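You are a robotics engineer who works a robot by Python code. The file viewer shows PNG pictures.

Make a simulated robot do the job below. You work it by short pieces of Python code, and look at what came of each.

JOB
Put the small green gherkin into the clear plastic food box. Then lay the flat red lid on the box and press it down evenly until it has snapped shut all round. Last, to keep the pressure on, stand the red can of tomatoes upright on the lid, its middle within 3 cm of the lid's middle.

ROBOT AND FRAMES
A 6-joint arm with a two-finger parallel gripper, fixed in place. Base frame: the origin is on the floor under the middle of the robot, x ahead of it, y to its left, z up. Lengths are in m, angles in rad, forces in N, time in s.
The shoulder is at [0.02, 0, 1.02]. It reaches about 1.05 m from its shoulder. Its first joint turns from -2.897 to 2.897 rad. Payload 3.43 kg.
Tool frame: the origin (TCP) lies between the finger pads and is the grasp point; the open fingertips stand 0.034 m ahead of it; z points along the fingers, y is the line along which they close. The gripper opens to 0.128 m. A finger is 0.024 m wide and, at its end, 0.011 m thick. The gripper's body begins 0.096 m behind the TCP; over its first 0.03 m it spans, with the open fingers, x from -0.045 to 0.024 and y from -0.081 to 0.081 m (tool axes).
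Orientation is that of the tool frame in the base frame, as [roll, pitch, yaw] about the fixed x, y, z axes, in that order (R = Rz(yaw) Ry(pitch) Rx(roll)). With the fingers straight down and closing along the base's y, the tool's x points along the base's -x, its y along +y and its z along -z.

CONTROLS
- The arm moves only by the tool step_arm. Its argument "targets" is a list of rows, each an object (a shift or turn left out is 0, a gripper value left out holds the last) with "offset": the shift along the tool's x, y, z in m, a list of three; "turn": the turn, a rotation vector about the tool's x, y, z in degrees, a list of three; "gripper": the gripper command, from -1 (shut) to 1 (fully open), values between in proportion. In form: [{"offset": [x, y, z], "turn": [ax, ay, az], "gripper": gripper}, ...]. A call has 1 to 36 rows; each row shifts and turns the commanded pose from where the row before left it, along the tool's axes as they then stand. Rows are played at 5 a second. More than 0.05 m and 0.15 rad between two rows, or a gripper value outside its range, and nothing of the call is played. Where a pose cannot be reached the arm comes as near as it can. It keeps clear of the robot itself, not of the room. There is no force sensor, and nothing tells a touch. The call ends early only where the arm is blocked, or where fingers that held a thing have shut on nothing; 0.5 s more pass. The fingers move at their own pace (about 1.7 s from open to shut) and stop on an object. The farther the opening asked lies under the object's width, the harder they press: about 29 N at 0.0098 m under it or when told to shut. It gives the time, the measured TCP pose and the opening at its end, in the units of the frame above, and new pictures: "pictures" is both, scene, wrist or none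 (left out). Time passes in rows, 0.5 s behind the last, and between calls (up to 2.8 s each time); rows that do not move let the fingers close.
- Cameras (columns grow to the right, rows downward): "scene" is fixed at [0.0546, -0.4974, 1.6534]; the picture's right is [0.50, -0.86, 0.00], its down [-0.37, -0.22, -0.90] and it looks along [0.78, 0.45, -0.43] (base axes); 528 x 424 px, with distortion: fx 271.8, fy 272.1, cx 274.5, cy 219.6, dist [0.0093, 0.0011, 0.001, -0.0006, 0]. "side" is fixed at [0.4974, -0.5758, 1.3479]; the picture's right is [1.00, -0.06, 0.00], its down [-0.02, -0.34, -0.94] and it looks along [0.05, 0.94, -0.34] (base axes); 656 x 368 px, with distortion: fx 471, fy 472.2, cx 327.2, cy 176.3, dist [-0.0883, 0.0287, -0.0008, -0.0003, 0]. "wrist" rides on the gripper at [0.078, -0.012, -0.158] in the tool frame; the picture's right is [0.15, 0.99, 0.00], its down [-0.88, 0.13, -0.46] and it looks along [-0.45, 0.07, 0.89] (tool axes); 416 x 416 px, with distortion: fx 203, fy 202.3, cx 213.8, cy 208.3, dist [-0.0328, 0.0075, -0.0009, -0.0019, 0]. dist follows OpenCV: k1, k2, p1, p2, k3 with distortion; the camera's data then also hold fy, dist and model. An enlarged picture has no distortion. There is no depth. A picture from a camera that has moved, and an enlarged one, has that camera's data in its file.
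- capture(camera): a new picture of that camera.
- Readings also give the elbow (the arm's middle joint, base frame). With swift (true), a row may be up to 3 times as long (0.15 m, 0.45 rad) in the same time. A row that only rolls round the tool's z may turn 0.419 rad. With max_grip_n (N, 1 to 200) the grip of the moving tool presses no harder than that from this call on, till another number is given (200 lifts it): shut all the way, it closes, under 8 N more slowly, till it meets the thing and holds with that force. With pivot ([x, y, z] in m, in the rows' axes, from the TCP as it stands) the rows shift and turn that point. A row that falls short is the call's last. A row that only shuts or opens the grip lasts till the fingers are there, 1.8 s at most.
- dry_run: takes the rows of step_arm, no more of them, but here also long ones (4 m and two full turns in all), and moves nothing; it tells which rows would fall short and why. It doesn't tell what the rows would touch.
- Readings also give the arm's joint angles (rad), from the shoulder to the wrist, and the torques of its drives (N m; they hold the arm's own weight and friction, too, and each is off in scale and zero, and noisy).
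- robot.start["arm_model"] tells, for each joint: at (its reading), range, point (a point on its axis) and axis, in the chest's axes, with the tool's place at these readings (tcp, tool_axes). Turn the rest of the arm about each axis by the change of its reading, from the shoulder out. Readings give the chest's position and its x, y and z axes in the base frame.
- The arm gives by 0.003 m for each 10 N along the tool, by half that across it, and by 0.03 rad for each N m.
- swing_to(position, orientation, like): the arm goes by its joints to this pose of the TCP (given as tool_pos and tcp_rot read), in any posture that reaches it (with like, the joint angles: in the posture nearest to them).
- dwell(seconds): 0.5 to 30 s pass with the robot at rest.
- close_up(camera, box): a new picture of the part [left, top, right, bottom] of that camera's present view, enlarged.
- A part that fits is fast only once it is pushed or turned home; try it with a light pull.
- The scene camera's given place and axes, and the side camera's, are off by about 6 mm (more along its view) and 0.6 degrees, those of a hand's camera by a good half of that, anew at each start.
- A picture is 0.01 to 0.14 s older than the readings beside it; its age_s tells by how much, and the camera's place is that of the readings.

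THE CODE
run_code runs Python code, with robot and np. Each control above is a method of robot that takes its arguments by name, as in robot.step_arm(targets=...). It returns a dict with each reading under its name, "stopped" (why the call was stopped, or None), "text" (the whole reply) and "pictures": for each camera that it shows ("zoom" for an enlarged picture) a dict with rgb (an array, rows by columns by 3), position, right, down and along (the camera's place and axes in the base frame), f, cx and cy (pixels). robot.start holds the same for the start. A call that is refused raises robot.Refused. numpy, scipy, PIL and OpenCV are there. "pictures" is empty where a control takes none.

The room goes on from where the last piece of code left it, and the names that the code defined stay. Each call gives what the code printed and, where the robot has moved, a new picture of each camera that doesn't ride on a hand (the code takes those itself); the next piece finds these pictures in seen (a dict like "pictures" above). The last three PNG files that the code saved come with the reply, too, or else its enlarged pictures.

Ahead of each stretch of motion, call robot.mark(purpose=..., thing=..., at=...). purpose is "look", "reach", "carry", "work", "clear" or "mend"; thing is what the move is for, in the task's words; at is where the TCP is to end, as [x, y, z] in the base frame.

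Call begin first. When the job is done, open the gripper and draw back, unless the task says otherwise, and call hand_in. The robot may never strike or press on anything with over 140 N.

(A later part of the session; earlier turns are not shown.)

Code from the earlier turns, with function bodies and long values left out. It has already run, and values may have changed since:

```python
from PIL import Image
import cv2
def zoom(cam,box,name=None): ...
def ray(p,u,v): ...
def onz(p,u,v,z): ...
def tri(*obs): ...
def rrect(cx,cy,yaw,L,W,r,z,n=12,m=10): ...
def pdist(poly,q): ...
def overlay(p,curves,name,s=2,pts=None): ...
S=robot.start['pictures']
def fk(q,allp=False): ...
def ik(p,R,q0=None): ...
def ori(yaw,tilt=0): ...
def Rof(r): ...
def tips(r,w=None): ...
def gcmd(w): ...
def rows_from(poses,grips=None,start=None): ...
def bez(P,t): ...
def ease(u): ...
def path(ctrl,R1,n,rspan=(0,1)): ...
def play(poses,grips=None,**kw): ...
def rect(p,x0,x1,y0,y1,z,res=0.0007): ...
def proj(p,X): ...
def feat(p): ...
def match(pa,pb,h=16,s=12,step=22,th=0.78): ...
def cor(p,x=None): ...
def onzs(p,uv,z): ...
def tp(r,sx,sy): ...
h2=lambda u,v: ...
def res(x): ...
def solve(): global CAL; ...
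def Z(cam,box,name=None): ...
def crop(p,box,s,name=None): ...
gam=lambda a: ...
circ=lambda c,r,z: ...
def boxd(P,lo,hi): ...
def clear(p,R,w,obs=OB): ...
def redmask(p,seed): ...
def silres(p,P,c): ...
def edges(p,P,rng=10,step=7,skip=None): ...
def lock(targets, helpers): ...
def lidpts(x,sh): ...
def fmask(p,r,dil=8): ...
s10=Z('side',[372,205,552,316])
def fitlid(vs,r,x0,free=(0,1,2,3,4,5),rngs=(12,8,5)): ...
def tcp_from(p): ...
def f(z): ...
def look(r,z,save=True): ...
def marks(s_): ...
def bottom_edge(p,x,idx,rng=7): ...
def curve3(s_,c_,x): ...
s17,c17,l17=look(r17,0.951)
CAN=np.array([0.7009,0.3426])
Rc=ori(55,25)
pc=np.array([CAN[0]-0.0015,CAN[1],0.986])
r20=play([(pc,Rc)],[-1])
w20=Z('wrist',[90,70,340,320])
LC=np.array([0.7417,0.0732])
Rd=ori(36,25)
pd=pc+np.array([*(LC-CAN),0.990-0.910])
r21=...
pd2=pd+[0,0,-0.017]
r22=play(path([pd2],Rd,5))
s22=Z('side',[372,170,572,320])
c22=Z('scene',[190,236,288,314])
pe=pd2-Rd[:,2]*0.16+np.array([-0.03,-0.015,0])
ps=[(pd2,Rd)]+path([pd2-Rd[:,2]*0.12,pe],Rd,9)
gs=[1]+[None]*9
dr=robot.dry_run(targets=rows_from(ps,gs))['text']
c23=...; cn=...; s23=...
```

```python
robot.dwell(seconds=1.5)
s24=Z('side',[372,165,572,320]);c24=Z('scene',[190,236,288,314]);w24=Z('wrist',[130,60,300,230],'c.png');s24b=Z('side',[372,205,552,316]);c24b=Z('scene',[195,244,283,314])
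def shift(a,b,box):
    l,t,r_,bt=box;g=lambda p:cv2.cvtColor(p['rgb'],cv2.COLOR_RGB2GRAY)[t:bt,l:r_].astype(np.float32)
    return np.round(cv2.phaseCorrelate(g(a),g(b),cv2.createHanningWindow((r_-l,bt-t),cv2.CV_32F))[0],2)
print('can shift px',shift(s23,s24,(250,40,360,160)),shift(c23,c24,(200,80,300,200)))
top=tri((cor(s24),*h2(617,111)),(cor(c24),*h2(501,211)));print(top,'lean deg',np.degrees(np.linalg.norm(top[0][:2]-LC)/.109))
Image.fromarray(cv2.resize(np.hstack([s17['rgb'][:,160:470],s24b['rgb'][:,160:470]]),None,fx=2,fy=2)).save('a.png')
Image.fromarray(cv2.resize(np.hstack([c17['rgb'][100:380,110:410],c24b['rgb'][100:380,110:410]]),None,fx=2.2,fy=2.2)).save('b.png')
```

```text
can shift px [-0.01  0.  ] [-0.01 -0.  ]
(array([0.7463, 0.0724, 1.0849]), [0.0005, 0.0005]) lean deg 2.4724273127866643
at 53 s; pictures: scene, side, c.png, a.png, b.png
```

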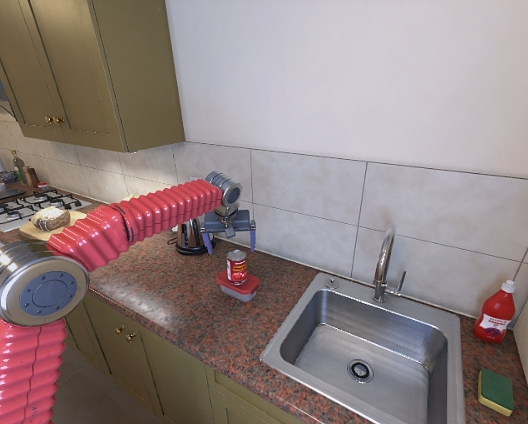

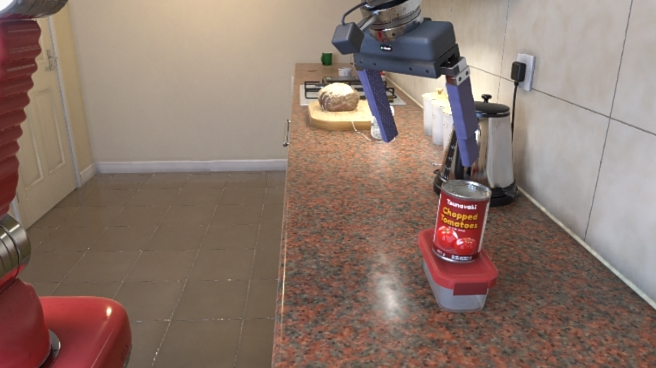

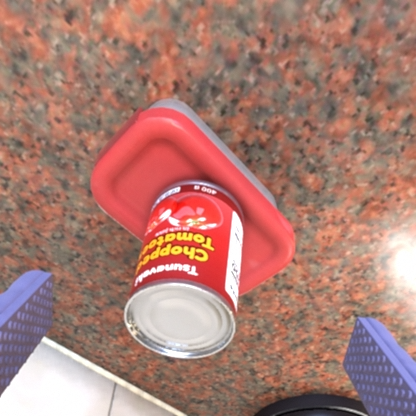

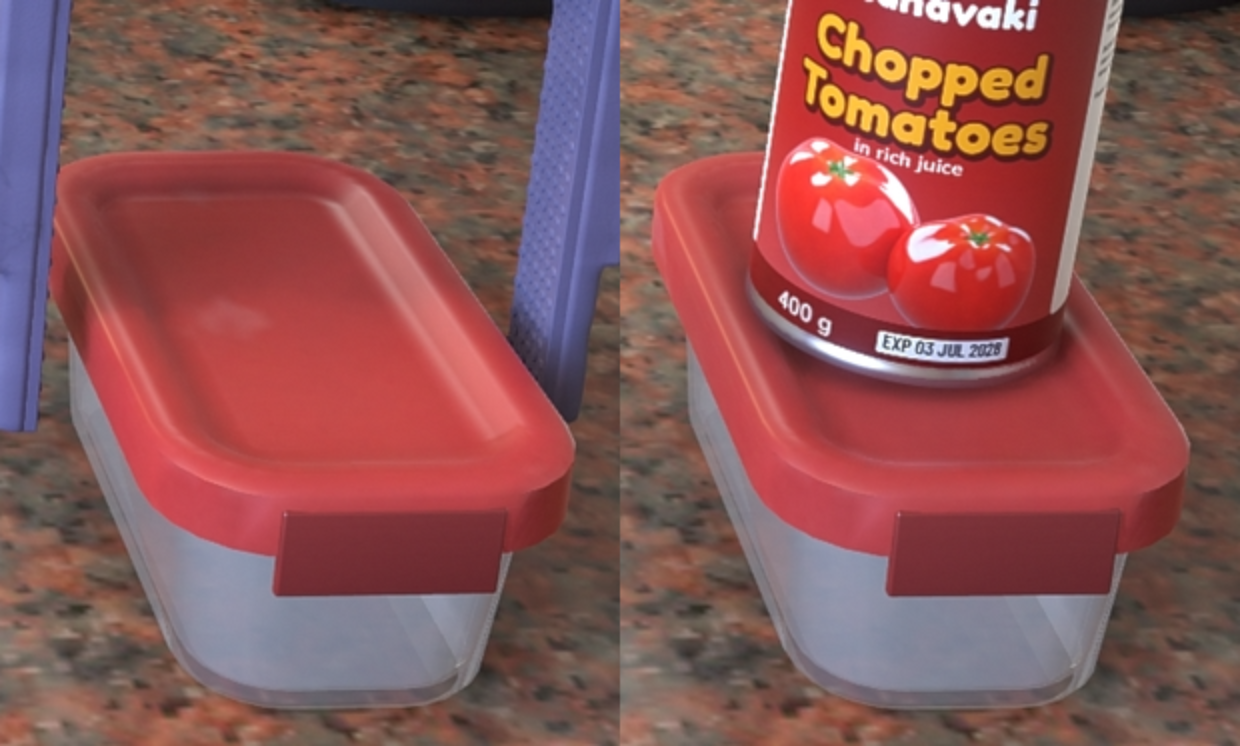

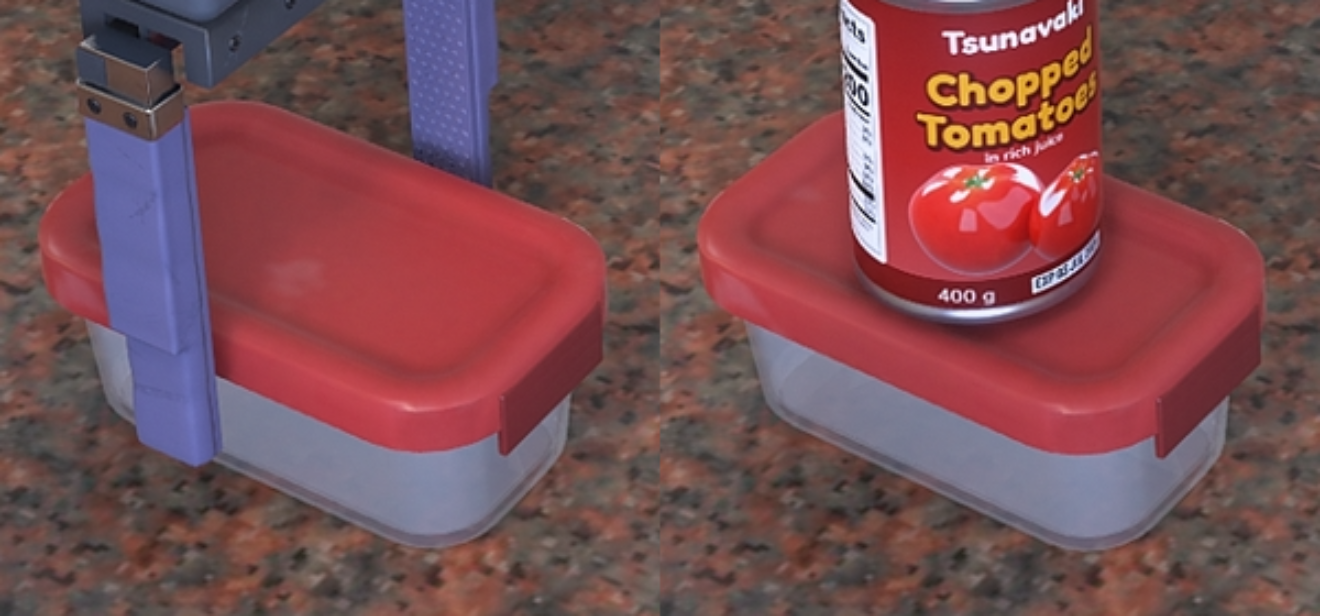

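Request:
hand_in()

```text
Handed in.
```

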